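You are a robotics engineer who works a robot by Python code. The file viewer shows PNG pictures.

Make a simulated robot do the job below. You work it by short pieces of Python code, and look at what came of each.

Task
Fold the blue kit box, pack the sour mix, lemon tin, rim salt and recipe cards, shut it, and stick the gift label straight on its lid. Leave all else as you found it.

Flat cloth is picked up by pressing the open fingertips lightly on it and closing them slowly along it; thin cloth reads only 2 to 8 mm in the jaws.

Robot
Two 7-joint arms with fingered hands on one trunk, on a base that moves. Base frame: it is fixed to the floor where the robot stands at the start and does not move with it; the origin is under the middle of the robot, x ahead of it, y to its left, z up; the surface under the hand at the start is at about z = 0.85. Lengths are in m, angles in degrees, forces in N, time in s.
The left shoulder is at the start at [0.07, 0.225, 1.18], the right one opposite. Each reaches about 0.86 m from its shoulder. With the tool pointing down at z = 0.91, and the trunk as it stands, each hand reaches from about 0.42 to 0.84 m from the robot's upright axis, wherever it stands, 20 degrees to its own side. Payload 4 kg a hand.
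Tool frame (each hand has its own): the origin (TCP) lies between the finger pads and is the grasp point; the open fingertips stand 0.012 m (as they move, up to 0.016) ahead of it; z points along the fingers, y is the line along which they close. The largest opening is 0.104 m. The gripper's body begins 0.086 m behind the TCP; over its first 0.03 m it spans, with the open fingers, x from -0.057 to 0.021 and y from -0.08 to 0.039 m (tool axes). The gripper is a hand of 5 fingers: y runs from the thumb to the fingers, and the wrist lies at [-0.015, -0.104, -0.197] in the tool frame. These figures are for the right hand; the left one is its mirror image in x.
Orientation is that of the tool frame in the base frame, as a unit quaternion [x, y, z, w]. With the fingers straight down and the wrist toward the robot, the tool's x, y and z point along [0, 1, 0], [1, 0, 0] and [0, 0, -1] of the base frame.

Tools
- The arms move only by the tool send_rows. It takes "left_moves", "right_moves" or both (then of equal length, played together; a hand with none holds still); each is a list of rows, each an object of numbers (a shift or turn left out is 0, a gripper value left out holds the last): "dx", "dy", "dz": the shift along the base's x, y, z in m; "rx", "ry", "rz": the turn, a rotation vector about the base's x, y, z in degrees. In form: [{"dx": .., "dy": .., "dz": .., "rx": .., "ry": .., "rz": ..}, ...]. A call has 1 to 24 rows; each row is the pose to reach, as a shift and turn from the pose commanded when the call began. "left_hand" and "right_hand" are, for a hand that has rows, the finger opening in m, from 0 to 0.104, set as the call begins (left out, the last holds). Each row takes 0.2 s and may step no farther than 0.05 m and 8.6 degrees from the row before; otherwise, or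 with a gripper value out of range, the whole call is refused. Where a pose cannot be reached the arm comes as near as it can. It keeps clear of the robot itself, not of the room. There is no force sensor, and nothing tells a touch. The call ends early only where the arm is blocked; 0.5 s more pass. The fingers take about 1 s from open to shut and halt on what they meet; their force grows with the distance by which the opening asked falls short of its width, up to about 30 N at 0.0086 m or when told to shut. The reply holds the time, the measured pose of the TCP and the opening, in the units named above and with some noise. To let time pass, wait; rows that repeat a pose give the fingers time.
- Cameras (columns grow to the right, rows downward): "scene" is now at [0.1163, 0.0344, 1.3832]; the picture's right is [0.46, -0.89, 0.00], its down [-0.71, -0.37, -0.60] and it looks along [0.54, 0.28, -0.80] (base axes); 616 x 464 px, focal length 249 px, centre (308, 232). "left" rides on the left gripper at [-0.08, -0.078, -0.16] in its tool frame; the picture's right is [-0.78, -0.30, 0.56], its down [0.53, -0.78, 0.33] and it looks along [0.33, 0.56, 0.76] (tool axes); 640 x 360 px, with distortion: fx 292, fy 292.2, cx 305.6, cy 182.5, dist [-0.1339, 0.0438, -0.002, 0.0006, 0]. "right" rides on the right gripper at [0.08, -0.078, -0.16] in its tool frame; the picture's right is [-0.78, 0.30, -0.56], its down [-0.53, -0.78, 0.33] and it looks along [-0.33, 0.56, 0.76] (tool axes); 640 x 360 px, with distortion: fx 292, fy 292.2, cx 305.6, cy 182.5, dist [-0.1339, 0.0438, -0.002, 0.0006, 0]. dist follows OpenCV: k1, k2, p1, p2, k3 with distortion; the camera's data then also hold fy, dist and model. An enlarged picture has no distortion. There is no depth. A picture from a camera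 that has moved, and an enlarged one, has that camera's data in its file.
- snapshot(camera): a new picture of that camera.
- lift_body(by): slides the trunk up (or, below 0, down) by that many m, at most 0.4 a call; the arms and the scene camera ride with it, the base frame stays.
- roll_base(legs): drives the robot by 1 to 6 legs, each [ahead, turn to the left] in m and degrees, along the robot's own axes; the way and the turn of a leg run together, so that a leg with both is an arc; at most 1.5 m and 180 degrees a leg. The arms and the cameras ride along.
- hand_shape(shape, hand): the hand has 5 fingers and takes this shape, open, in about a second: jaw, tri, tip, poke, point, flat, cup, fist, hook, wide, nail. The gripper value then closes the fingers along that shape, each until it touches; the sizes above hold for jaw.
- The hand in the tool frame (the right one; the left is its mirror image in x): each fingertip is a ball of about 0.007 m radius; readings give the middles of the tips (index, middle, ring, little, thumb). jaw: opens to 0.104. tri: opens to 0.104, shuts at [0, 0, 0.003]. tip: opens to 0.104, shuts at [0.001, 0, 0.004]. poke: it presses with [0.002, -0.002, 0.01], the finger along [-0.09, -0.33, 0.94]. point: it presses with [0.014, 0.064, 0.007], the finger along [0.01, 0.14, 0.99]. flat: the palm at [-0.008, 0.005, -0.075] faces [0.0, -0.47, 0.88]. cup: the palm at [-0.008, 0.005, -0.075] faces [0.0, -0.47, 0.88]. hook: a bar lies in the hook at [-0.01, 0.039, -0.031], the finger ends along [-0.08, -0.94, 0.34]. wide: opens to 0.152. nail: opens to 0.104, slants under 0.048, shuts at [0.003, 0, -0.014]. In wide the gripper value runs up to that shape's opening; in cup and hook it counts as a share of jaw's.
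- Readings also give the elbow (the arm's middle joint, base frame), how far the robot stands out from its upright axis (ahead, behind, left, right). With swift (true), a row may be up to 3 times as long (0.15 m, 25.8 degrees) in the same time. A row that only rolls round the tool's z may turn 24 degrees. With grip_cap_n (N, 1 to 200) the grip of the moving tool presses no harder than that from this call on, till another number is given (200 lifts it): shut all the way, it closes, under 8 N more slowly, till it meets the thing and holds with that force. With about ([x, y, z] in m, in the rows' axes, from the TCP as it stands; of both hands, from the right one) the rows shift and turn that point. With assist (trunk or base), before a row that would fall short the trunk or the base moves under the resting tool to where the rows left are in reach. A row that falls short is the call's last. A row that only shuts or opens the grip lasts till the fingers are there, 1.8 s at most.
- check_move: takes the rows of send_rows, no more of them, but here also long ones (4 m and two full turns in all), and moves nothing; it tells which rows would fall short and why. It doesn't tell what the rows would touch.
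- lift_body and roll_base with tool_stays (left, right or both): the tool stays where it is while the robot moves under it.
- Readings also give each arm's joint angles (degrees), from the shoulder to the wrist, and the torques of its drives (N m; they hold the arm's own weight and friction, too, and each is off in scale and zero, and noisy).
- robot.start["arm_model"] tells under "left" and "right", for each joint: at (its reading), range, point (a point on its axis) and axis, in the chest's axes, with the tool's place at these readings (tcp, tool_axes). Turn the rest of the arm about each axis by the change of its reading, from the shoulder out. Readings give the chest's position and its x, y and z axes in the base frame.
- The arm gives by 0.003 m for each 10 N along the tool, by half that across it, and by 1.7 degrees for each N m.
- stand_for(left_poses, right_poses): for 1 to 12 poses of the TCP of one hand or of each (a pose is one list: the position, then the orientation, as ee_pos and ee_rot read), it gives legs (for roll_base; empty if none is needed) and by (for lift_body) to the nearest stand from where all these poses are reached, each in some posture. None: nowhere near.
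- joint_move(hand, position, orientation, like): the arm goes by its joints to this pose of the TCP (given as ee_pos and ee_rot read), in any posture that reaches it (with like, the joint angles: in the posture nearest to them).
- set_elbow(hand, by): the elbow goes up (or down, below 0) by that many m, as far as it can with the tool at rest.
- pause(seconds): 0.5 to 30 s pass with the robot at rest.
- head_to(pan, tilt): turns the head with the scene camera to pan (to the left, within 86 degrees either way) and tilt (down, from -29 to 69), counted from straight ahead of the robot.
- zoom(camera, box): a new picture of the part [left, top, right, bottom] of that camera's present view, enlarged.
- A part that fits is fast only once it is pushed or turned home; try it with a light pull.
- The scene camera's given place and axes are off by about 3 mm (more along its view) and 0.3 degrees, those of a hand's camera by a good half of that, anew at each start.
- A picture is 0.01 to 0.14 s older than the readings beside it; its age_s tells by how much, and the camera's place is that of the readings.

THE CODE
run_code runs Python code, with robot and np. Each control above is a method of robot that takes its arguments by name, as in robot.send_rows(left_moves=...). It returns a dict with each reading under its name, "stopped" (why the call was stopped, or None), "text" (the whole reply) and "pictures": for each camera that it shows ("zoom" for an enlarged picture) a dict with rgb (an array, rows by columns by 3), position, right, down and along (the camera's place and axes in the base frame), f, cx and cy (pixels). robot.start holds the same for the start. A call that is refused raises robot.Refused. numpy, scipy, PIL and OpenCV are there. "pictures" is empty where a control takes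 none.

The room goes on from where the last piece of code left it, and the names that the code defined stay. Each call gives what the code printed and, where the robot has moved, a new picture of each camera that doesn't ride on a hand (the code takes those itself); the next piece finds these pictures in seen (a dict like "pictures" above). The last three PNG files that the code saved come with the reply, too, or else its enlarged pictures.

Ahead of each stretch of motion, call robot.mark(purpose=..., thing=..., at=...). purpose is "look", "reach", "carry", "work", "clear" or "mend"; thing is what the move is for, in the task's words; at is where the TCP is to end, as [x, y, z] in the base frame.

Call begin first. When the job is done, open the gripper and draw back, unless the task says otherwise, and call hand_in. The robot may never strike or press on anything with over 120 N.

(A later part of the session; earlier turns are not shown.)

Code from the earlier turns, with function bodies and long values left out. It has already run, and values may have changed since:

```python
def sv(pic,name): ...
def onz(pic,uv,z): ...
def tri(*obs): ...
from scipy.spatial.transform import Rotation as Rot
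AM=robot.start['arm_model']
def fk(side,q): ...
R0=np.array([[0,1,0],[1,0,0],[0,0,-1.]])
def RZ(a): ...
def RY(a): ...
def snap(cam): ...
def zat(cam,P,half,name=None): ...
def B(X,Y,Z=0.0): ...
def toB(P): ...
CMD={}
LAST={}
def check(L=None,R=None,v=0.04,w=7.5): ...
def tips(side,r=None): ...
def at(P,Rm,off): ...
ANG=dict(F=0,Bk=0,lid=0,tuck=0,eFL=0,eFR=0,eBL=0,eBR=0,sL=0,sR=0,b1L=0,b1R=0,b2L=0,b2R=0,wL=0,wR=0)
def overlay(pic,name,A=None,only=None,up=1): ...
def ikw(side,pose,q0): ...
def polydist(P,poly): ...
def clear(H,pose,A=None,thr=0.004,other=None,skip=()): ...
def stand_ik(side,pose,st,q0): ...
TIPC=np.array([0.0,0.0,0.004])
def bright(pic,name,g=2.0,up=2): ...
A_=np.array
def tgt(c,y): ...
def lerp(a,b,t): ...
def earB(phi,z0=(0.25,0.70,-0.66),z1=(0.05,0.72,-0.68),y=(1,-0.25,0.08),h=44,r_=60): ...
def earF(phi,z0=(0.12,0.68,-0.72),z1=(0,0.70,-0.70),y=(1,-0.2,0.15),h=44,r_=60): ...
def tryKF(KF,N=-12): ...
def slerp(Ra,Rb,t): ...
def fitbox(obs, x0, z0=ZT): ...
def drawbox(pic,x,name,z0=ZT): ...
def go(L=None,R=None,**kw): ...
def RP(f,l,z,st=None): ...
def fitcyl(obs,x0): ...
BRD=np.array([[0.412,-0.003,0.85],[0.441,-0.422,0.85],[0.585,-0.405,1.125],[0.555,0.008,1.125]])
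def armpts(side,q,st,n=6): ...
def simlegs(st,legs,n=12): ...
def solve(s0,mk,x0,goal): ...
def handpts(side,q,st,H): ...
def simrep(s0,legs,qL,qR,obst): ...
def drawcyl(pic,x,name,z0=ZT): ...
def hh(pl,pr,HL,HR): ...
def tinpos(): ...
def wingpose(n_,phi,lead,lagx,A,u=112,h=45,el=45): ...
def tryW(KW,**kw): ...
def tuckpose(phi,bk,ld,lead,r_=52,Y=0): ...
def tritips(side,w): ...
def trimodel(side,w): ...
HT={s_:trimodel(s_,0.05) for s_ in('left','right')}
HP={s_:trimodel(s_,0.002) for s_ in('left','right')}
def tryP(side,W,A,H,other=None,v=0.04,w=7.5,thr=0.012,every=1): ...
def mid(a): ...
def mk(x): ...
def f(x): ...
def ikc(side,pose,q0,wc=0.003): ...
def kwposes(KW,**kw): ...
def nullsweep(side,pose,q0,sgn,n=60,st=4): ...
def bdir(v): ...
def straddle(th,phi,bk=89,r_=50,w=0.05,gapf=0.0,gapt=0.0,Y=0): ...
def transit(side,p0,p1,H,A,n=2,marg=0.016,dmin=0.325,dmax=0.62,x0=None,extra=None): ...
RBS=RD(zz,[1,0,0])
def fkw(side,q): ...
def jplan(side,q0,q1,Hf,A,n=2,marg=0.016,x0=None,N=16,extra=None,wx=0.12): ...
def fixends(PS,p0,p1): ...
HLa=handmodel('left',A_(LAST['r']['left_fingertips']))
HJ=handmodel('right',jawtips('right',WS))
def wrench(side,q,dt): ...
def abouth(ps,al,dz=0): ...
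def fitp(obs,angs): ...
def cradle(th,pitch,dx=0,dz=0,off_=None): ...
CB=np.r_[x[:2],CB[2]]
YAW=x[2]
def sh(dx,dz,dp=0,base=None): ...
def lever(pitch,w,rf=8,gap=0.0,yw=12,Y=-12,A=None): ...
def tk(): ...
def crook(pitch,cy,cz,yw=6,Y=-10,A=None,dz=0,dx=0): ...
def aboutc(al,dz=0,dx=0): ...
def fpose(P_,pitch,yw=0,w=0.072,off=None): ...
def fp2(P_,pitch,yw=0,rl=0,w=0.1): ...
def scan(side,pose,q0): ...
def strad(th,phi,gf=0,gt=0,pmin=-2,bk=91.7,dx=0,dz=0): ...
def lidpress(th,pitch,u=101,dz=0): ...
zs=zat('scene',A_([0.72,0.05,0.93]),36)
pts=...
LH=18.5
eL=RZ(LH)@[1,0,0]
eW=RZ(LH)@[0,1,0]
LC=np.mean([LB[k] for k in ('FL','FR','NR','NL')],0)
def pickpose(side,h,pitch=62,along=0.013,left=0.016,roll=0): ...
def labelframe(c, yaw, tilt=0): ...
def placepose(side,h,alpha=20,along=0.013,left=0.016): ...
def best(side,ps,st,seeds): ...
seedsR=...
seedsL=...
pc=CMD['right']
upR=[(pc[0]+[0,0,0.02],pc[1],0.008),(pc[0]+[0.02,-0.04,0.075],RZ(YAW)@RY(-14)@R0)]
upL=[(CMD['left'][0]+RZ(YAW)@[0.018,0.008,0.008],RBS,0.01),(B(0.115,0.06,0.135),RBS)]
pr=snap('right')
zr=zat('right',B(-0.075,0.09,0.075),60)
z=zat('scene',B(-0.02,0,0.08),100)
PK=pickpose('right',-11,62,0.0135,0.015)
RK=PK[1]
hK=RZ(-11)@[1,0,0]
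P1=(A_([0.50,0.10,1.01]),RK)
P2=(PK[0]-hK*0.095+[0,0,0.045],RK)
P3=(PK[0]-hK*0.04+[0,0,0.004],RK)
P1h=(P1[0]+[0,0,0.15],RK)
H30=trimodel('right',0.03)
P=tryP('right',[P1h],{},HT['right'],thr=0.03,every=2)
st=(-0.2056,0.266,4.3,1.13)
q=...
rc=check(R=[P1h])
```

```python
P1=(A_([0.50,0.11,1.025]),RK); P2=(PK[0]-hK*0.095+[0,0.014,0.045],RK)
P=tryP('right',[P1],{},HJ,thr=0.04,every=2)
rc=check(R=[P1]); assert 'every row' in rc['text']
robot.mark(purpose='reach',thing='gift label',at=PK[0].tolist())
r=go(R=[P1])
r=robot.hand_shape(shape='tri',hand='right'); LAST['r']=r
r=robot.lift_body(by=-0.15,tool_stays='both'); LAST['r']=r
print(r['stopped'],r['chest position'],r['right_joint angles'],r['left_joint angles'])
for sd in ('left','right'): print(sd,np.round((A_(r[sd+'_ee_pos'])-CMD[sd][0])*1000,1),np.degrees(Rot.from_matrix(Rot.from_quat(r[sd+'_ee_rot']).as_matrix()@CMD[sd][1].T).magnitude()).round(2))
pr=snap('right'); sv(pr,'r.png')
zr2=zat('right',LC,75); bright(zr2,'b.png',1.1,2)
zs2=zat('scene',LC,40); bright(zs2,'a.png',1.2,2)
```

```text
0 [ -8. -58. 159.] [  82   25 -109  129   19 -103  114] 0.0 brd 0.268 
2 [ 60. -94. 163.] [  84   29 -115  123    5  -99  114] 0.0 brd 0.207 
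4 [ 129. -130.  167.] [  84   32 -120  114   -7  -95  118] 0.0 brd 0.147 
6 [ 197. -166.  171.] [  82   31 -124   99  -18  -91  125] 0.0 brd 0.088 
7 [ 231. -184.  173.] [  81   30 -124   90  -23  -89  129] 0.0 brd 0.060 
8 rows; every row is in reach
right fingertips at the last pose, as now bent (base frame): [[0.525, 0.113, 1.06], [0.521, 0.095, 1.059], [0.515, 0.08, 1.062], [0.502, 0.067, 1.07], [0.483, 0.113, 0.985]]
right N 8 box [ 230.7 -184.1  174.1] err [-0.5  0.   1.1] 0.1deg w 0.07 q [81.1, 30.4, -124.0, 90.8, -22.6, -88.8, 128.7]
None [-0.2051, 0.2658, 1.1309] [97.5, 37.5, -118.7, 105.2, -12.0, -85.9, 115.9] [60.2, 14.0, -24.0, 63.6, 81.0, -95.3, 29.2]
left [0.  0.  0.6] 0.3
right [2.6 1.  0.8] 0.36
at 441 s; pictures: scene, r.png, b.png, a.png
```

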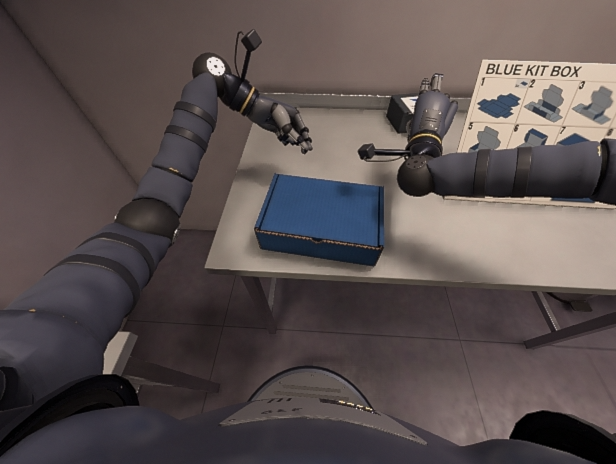

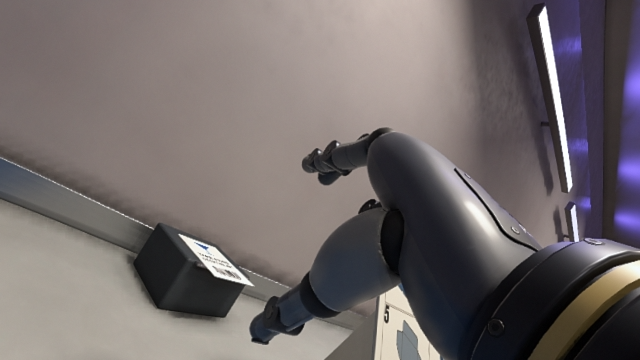

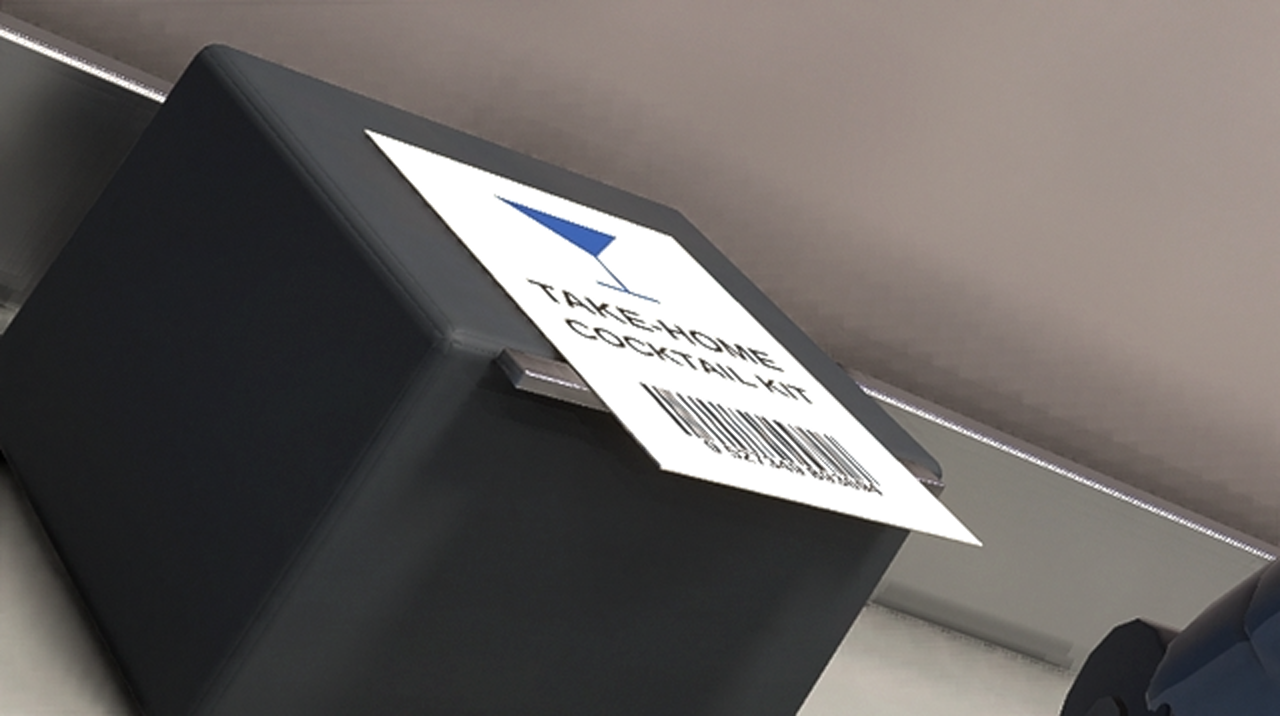

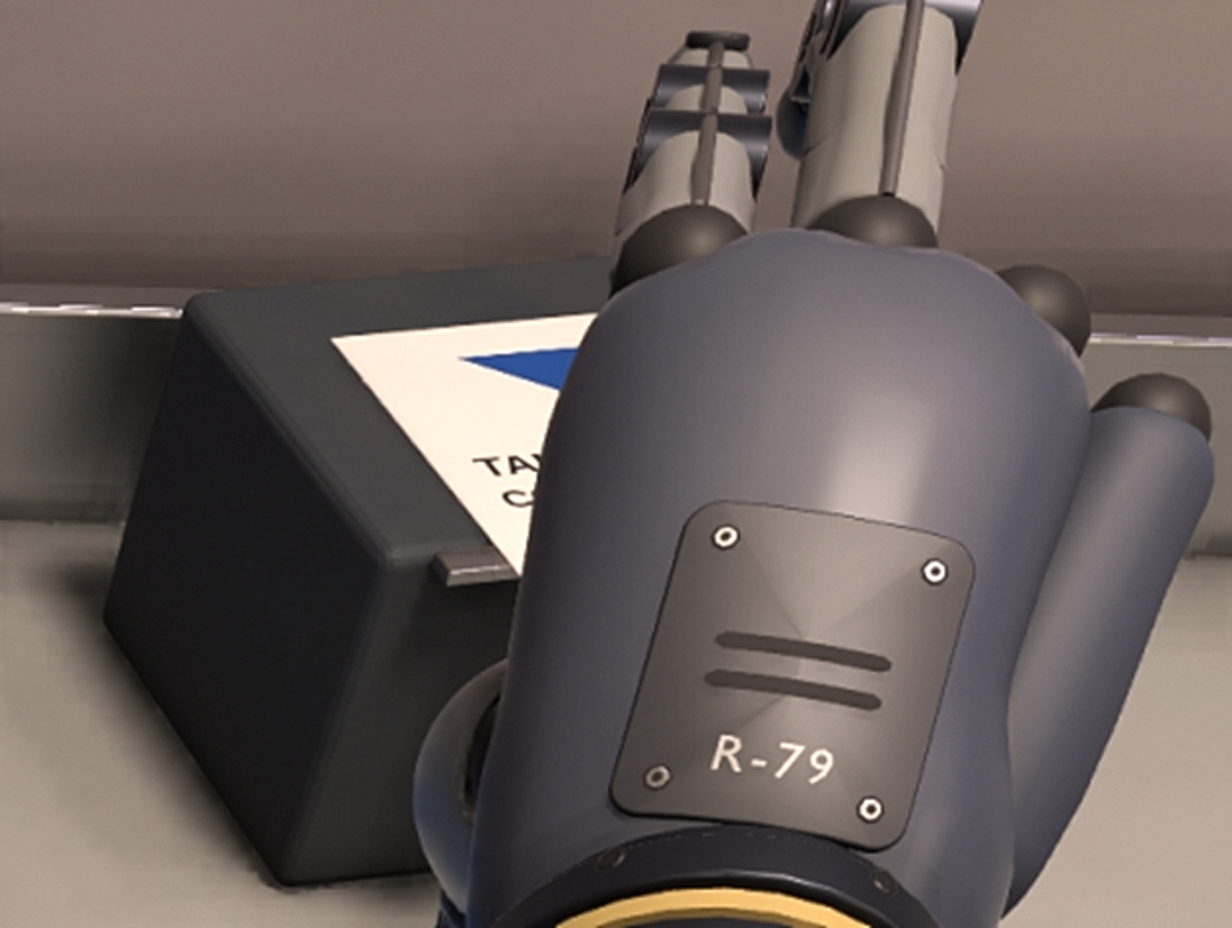

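```python
p2={'FL':(364,130),'FR':(671,236),'NR':(983,546),'NL':(661,469)}
for k in p2:
    X,e=tri((zs,A_(pts[k][0])/2),(zr,A_(pts[k][1])/2),(zr2,A_(p2[k])/2)); print(k,np.round(X,4),e,np.round(onz(zr2,A_(p2[k])/2,0.9253),4))
zb=zat('scene',B(0,0,0.07),80); bright(zb,'a.png',1.5,2)
rc=check(R=[P2,P3]); assert 'every row' in rc['text']
r=go(R=[P2,(P3[0],RK,0.02)],rh=0.03,v=0.03,grip_cap_n=15)
zr3=zat('right',PK[0],110); bright(zr3,'b.png',1.1,2); pr=snap('right'); bright(pr,'r.png',1,2)
print(np.round(tips('right'),4))
```

```text
FL [0.1311 0.2781 1.1982] [0.1299, 0.0559, 0.1077] [0.7815 0.1016 0.9253]
FR [0.1376 0.2817 1.1957] [0.1446, 0.0585, 0.1143] [0.8065 0.0282 0.9253]
NR [0.1496 0.2863 1.1869] [0.1478, 0.0624, 0.1098] [ 0.6955 -0.0081  0.9253]
NL [0.1363 0.2867 1.1947] [0.1273, 0.053, 0.0958] [0.6706 0.0653 0.9253]
5 rows; every row is in reach
right fingertips at the last pose, as now bent (base frame): [[0.678, 0.059, 0.982], [0.675, 0.042, 0.982], [0.59, 0.042, 0.952], [0.583, 0.032, 0.953], [0.62, 0.061, 0.877]]
right N 8 box [ 378.2 -234.7   80.2] err [ 0.4 -0.1  1. ] 0.4deg w 0.0279 q [84.8, 25.1, -121.3, 58.9, -19.7, -59.4, 134.0]
[[0.6605 0.062  0.9501]
 [0.658  0.0447 0.9499]
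 [0.5902 0.0419 0.9513]
 [0.5819 0.0318 0.9549]
 [0.6376 0.0582 0.9109]]
at 443 s; pictures: scene, a.png, b.png, r.png
```

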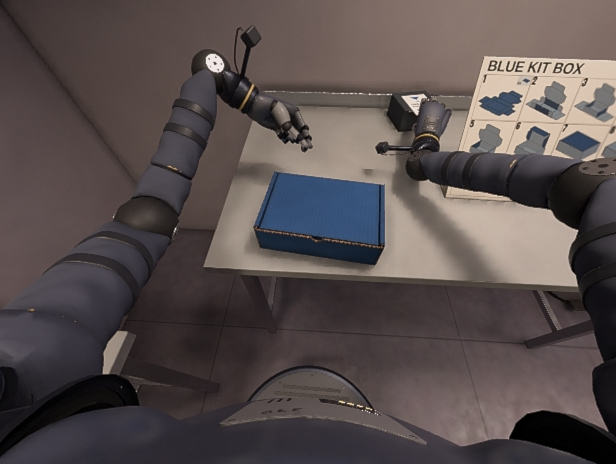

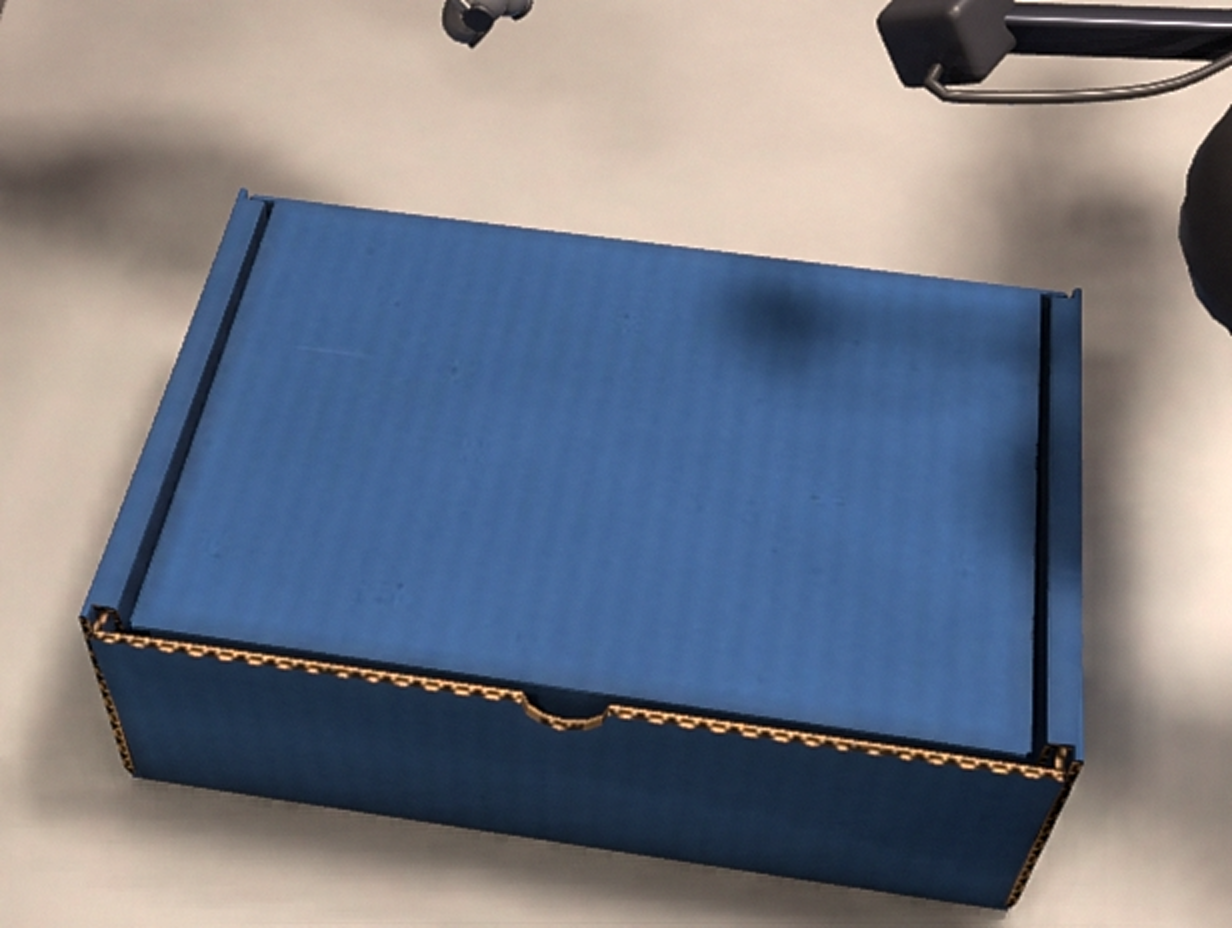

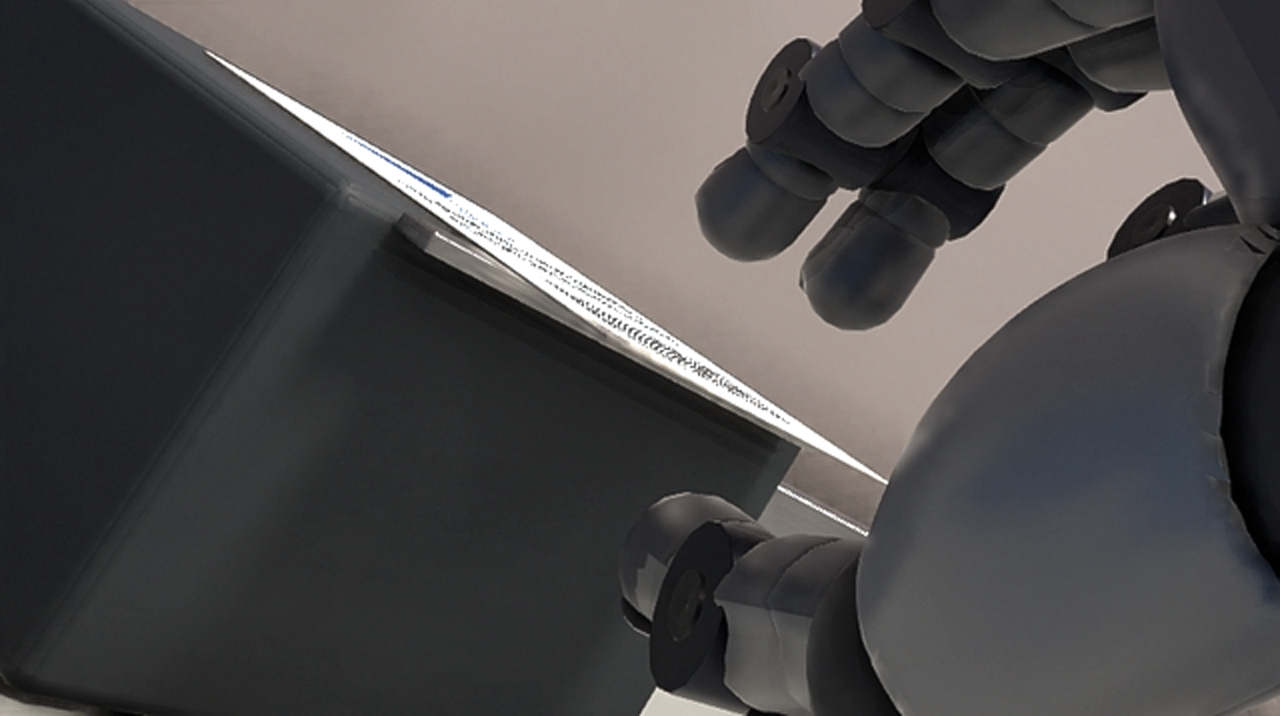

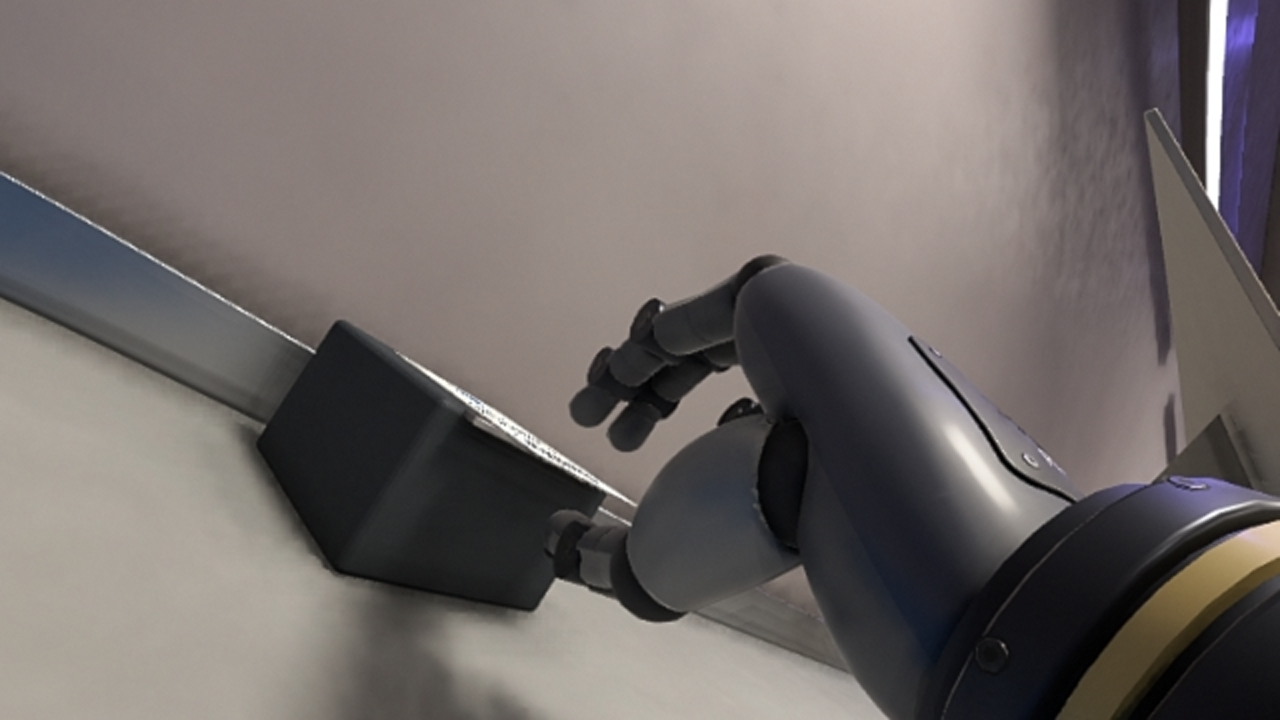

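```python
p3={'FL':(205,51),'NL':(588,324)}
for k in p3:
    print(k,*[ (np.round(X,4),e) for X,e in (tri((zr2,A_(p2[k])/2),(zr3,A_(p3[k])/2)),tri((zs,A_(pts[k][0])/2),(zr2,A_(p2[k])/2),(zr3,A_(p3[k])/2)))])
for k in p2: print(k,np.round(tri((zs,A_(pts[k][0])/2),(zr2,A_(p2[k])/2))[0],4))
obs=[(zb,A_([134,777])/2,'base',(-82.2,124.5)),(zb,A_([1006,910])/2,'base',(-82.2,-124.5))]
for k,uv in (('BL',(272,201)),('BR',(1042,293)),('FL',(131,627)),('FR',(1032,754))): print(k,np.round(toB(onz(zb,A_(uv)/2,CB[2]+0.0775))*1000,1))
```

```text
FL (array([0.7791, 0.1013, 0.9261]), [0.001, 0.001]) (array([0.7754, 0.1023, 0.9265]), [0.0002, 0.001, 0.0011])
NL (array([0.6681, 0.0672, 0.9264]), [0.0006, 0.0006]) (array([0.6675, 0.067 , 0.9262]), [0.001, 0.0002, 0.0011])
FL [0.7749 0.103  0.9269]
FR [0.7997 0.0306 0.9267]
NR [ 0.6914 -0.0059  0.9263]
NL [0.6669 0.0666 0.9263]
BL [ 81.6 117.3  77.5]
BR [  80.1 -115.5   77.5]
FL [-82.4 115.3  77.5]
FR [ -83.1 -113.3   77.5]
at 443 s; pictures: none, as the robot has not moved
```

```python
PK=(PK[0]+[0,0,0.0005],RK)
rc=check(R=[PK],v=0.012); assert 'every row' in rc['text']
r=go(R=[PK],v=0.012)
t_=tips('right'); print([np.round([(p-LC)@eL+0.0575,(p-LC)@eW,p[2]-0.9262],4).tolist() for p in t_[[0,1,4]]])
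r=go(R=[CMD['right']],rh=0.0)
t_=tips('right'); print([np.round([(p-LC)@eL+0.0575,(p-LC)@eW,p[2]-0.9262],4).tolist() for p in t_[[0,1,4]]])
zr3=zat('right',PK[0]+[0.02,0,0],130); bright(zr3,'b.png',1.1,2)
zs2=zat('scene',LC,40); bright(zs2,'a.png',1.2,2)
```

```text
4 rows; every row is in reach
right fingertips at the last pose, as now bent (base frame): [[0.701, 0.055, 0.945], [0.697, 0.037, 0.945], [0.63, 0.034, 0.948], [0.621, 0.025, 0.95], [0.678, 0.05, 0.906]]
right N 4 box [ 417.7 -241.5   75.7] err [ 0.6 -0.1  0. ] 0.4deg w 0.028 q [80.9, 18.2, -119.7, 40.2, -22.0, -49.1, 138.4]
[[0.0267, 0.0173, 0.0194], [0.0188, 0.0017, 0.0192], [0.0038, 0.0209, -0.0198]]
right N 1 box [ 418.4 -239.9   77.3] err [1.3 1.5 1.6] 0.3deg w 0.0 q [80.8, 18.2, -119.8, 40.0, -22.4, -49.4, 138.8]
[[0.0221, 0.0226, 0.0061], [0.0122, 0.0072, 0.0073], [0.0111, 0.0186, -0.0039]]
at 446 s; pictures: scene, b.png, a.png
```

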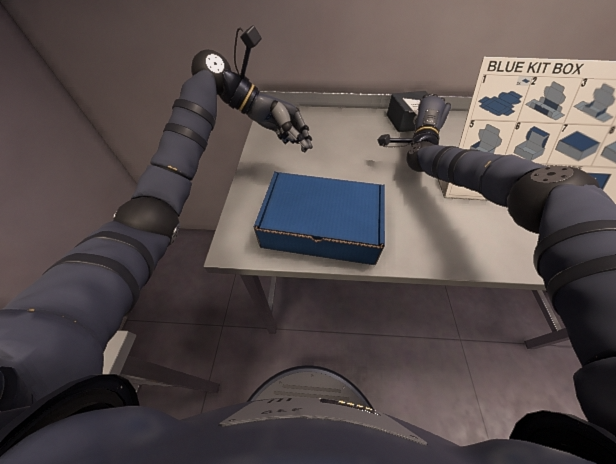

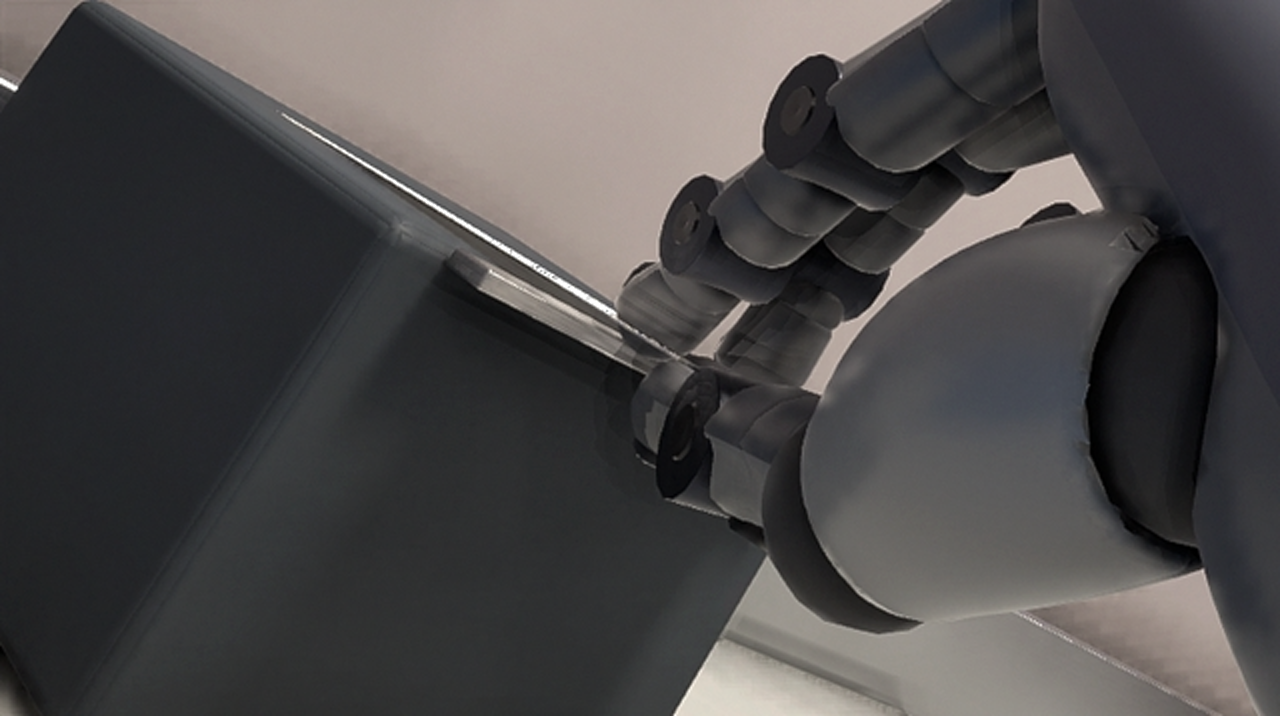

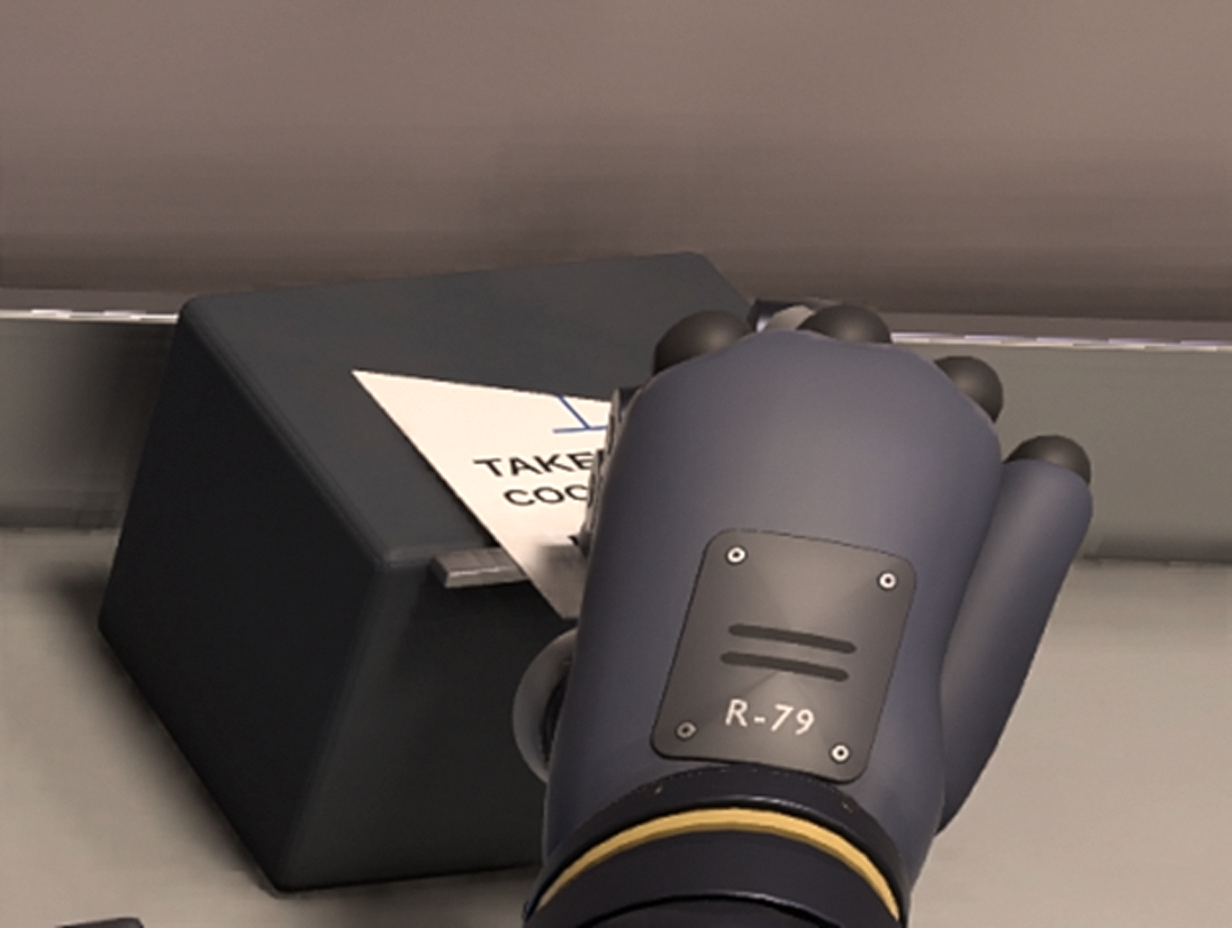

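```python
U1=(PK[0]-hK*0.008+[0,0,0.02],RK,0.008); U2=(PK[0]-hK*0.035+[0,0.004,0.065],RK,0.015)
robot.mark(purpose='carry',thing='gift label',at=placepose('right',-11)[0].tolist())
rc=check(R=[U1,U2]); assert 'every row' in rc['text']
r=go(R=[U1,U2])
pr=snap('right'); bright(pr,'r.png',1.1,2)
zs2=zat('scene',LC+[-0.03,0,0.02],45); bright(zs2,'a.png',1.2,2); print(r['right_fingertips'])
```

```text
7 rows; every row is in reach
right fingertips at the last pose, as now bent (base frame): [[0.659, 0.067, 0.995], [0.655, 0.05, 0.997], [0.591, 0.046, 1.015], [0.584, 0.036, 1.018], [0.65, 0.06, 0.986]]
right N 7 box [ 382.6 -231.1  141.5] err [0.  0.4 0.8] 0.1deg w 0.0 q [90.9, 27.6, -118.9, 64.1, -15.4, -58.0, 127.0]
[[0.0082, 0.0034, 0.004], [-0.0102, 0.005, 0.0033], [-0.0252, -0.0048, -0.0646], [-0.0367, -0.0063, -0.0711], [0.0, -0.0058, 0.0027]]
at 448 s; pictures: scene, r.png, a.png
```

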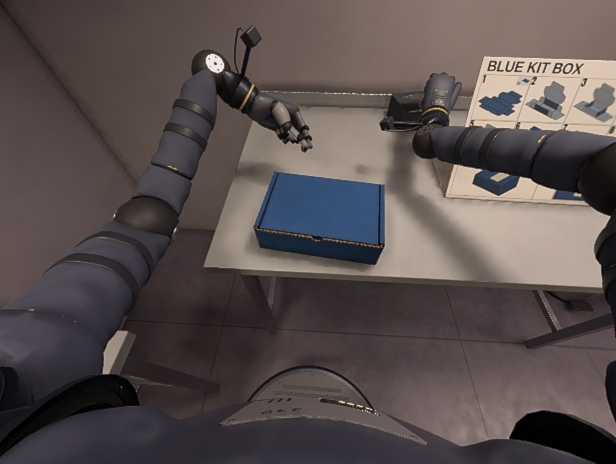

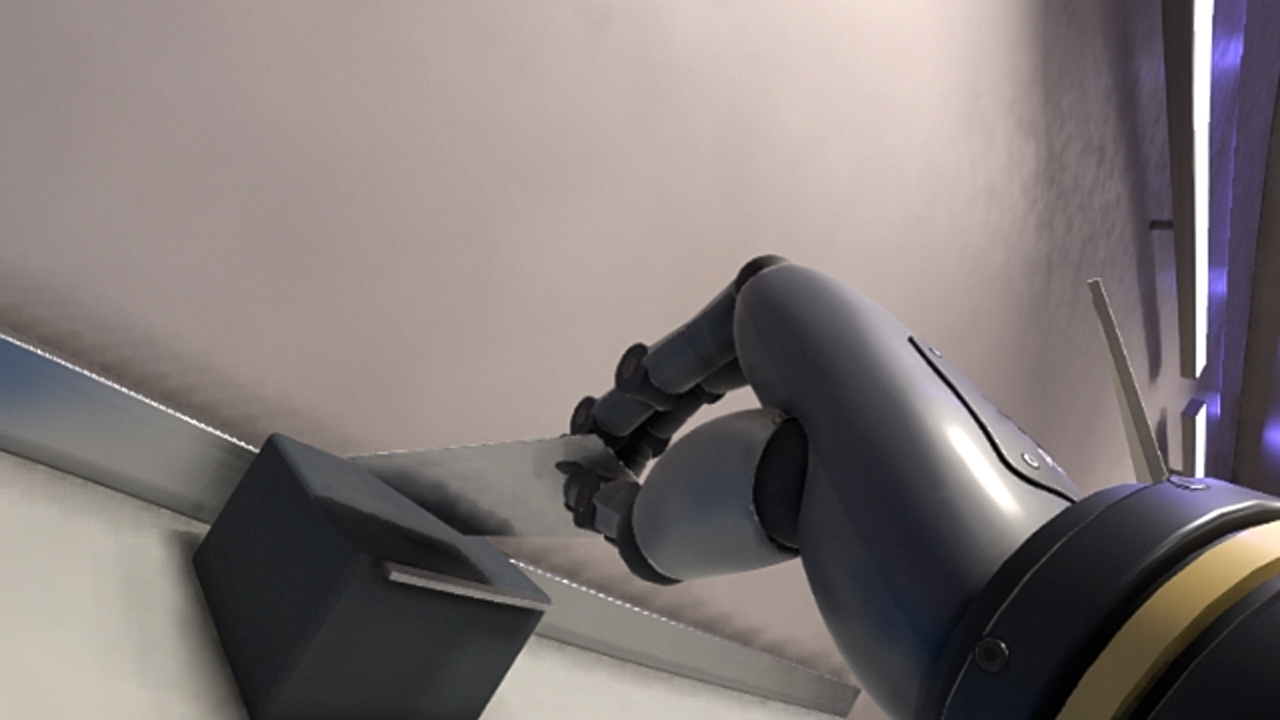

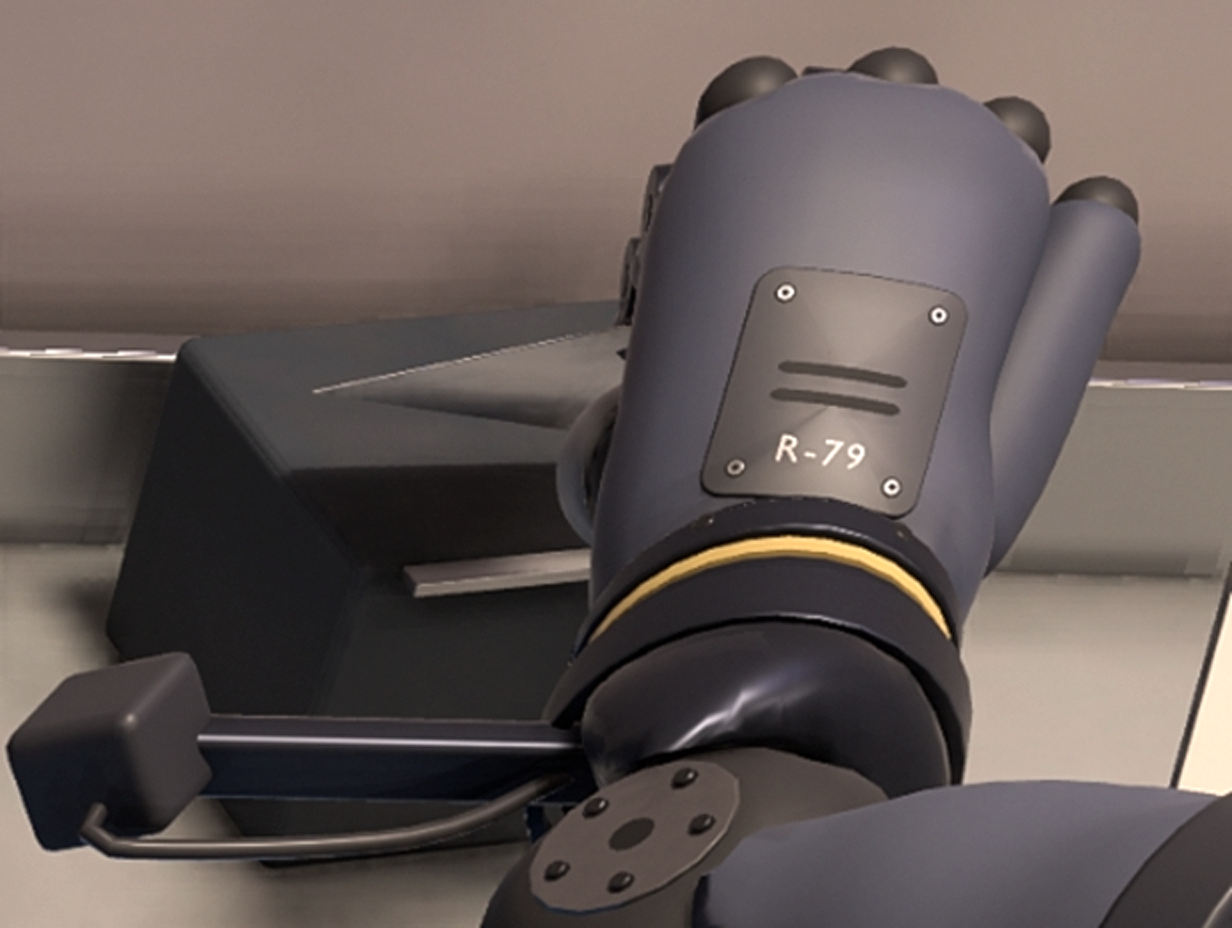

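```python
zr3=zat('right',CMD['right'][0]+[0.04,0.01,-0.03],120); bright(zr3,'b.png',1.4,2)
U3=(PK[0]-hK*0.065+[0,0.016,0.10],RK,0.015)
H0=HP['right']; Wp=U3[0]+H0[0]@RK.T; print('brd',(polydist(Wp,np.array(BRD))-H0[1]).min())
rc=check(R=[U3]); assert 'every row' in rc['text']
r=go(R=[U3])
zr4=zat('right',CMD['right'][0]+[0.04,0.01,-0.03],130); bright(zr4,'c.png',1.4,2)
zs2=zat('scene',CMD['right'][0]+[0.04,0.02,-0.03],45); bright(zs2,'a.png',1.2,2); print(r['right_fingertips'])
```

```text
brd 0.030414943605441606
4 rows; every row is in reach
right fingertips at the last pose, as now bent (base frame): [[0.628, 0.084, 1.029], [0.625, 0.066, 1.031], [0.558, 0.064, 1.054], [0.55, 0.053, 1.056], [0.621, 0.077, 1.022]]
right N 4 box [ 352.8 -214.1  176. ] err [0.1 0.2 0.3] 0.1deg w 0.0 q [96.4, 30.7, -119.1, 75.8, -11.1, -63.8, 121.6]
[[0.0082, 0.0034, 0.004], [-0.0102, 0.005, 0.0033], [-0.0252, -0.0048, -0.0646], [-0.0367, -0.0063, -0.0711], [0.0, -0.0058, 0.0027]]
at 449 s; pictures: scene, b.png, c.png, a.png
```

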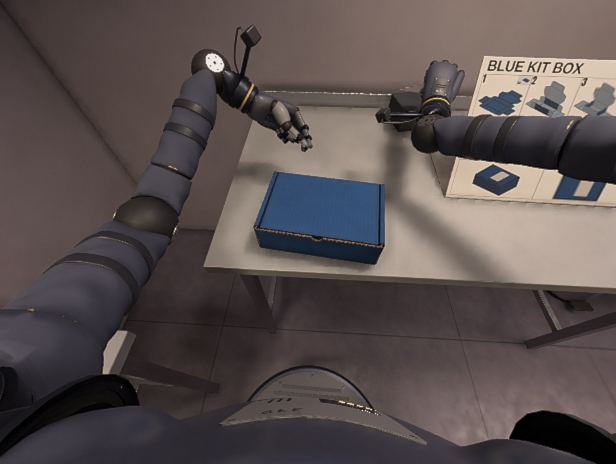

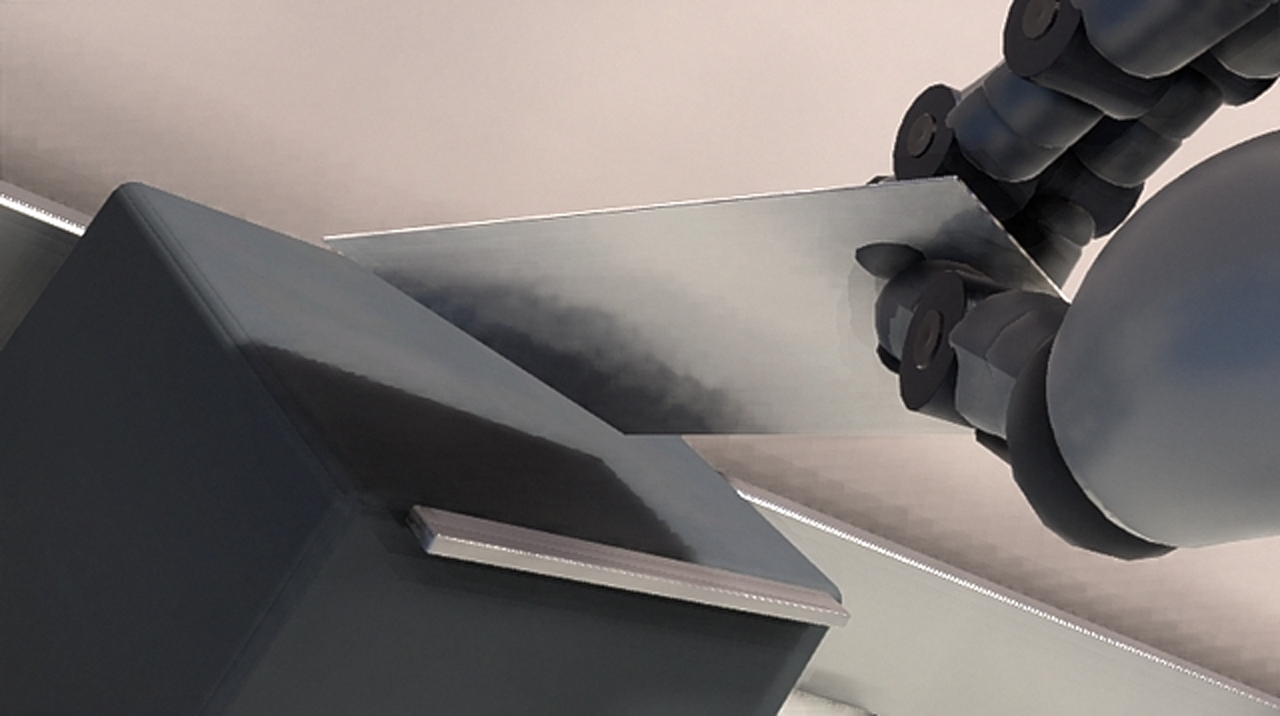

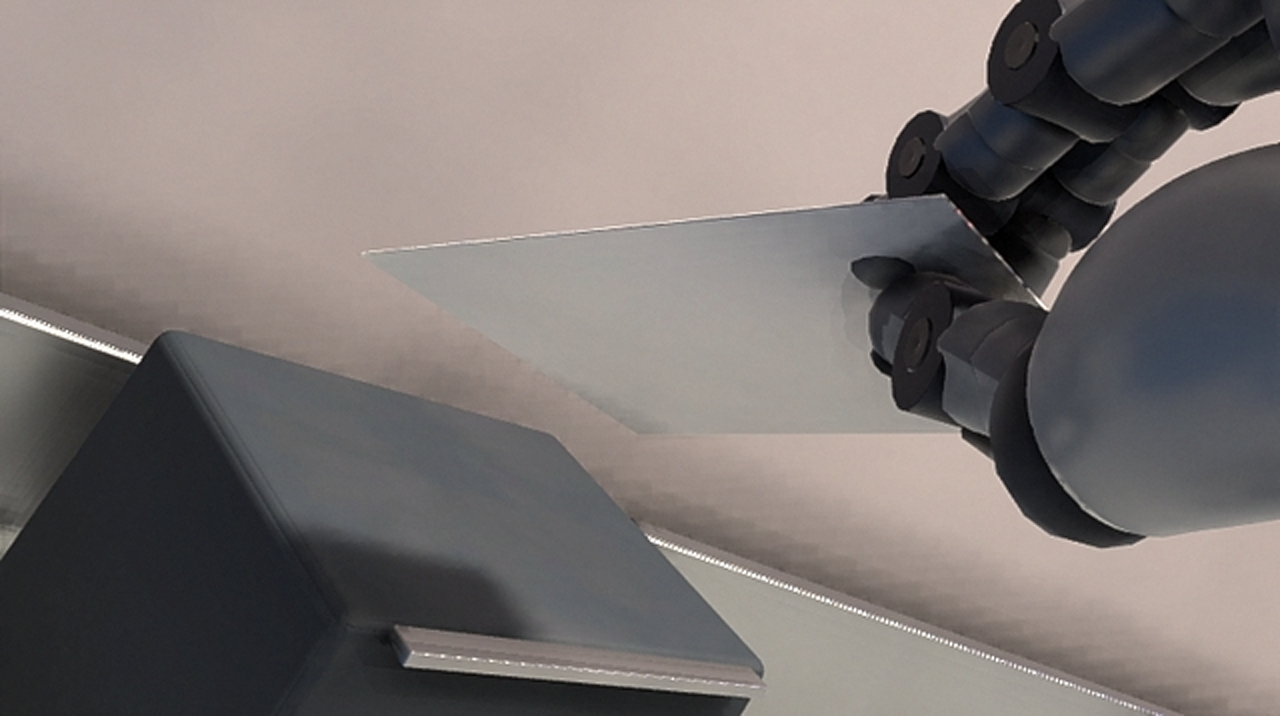

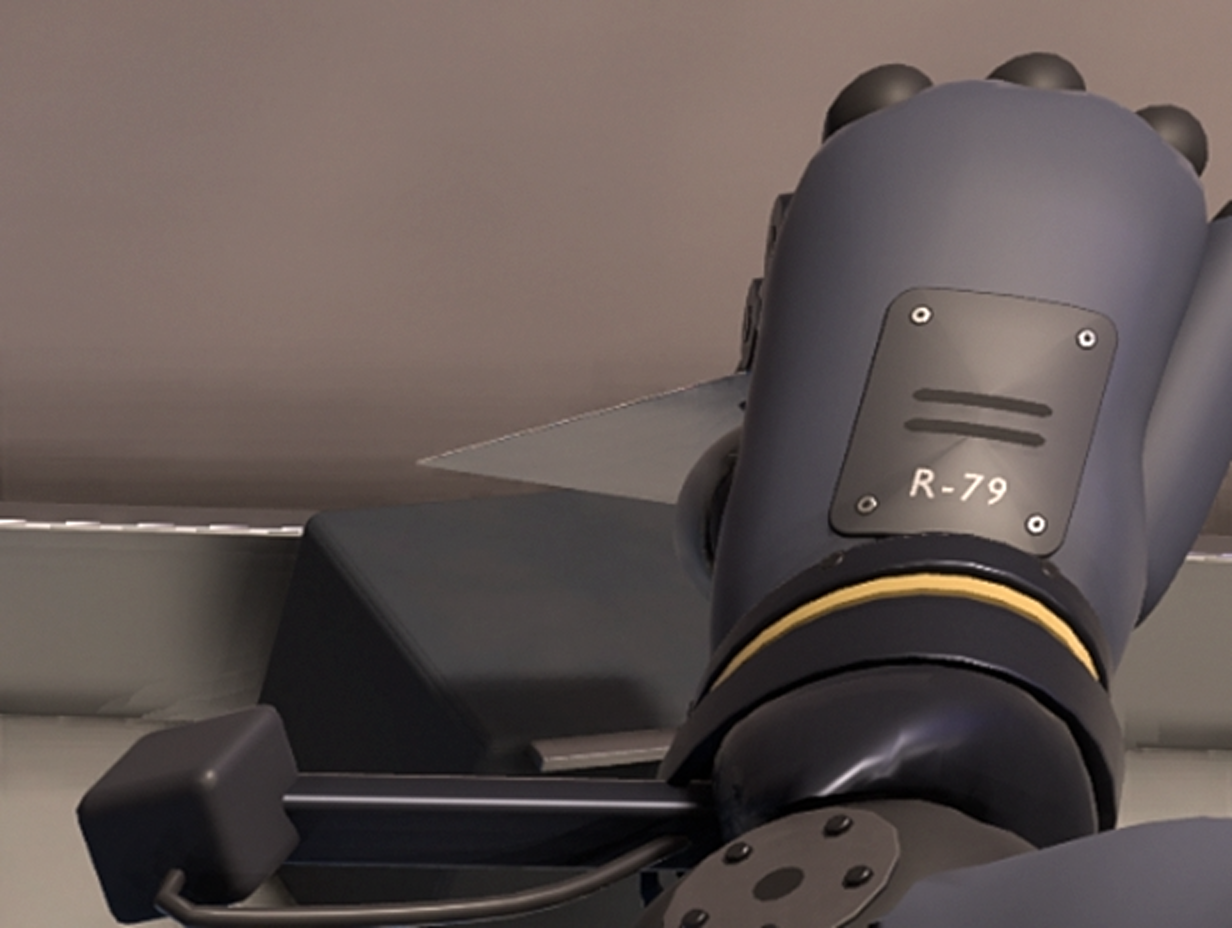

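```python
s0=snap('scene'); r0=snap('right'); l0=snap('left')
bright(s0,'s0.png',1.0,2); bright(r0,'r0.png',1.0,2); bright(l0,'l0.png',1.0,2)
```

```text
at 449 s; pictures: s0.png, r0.png, l0.png
```

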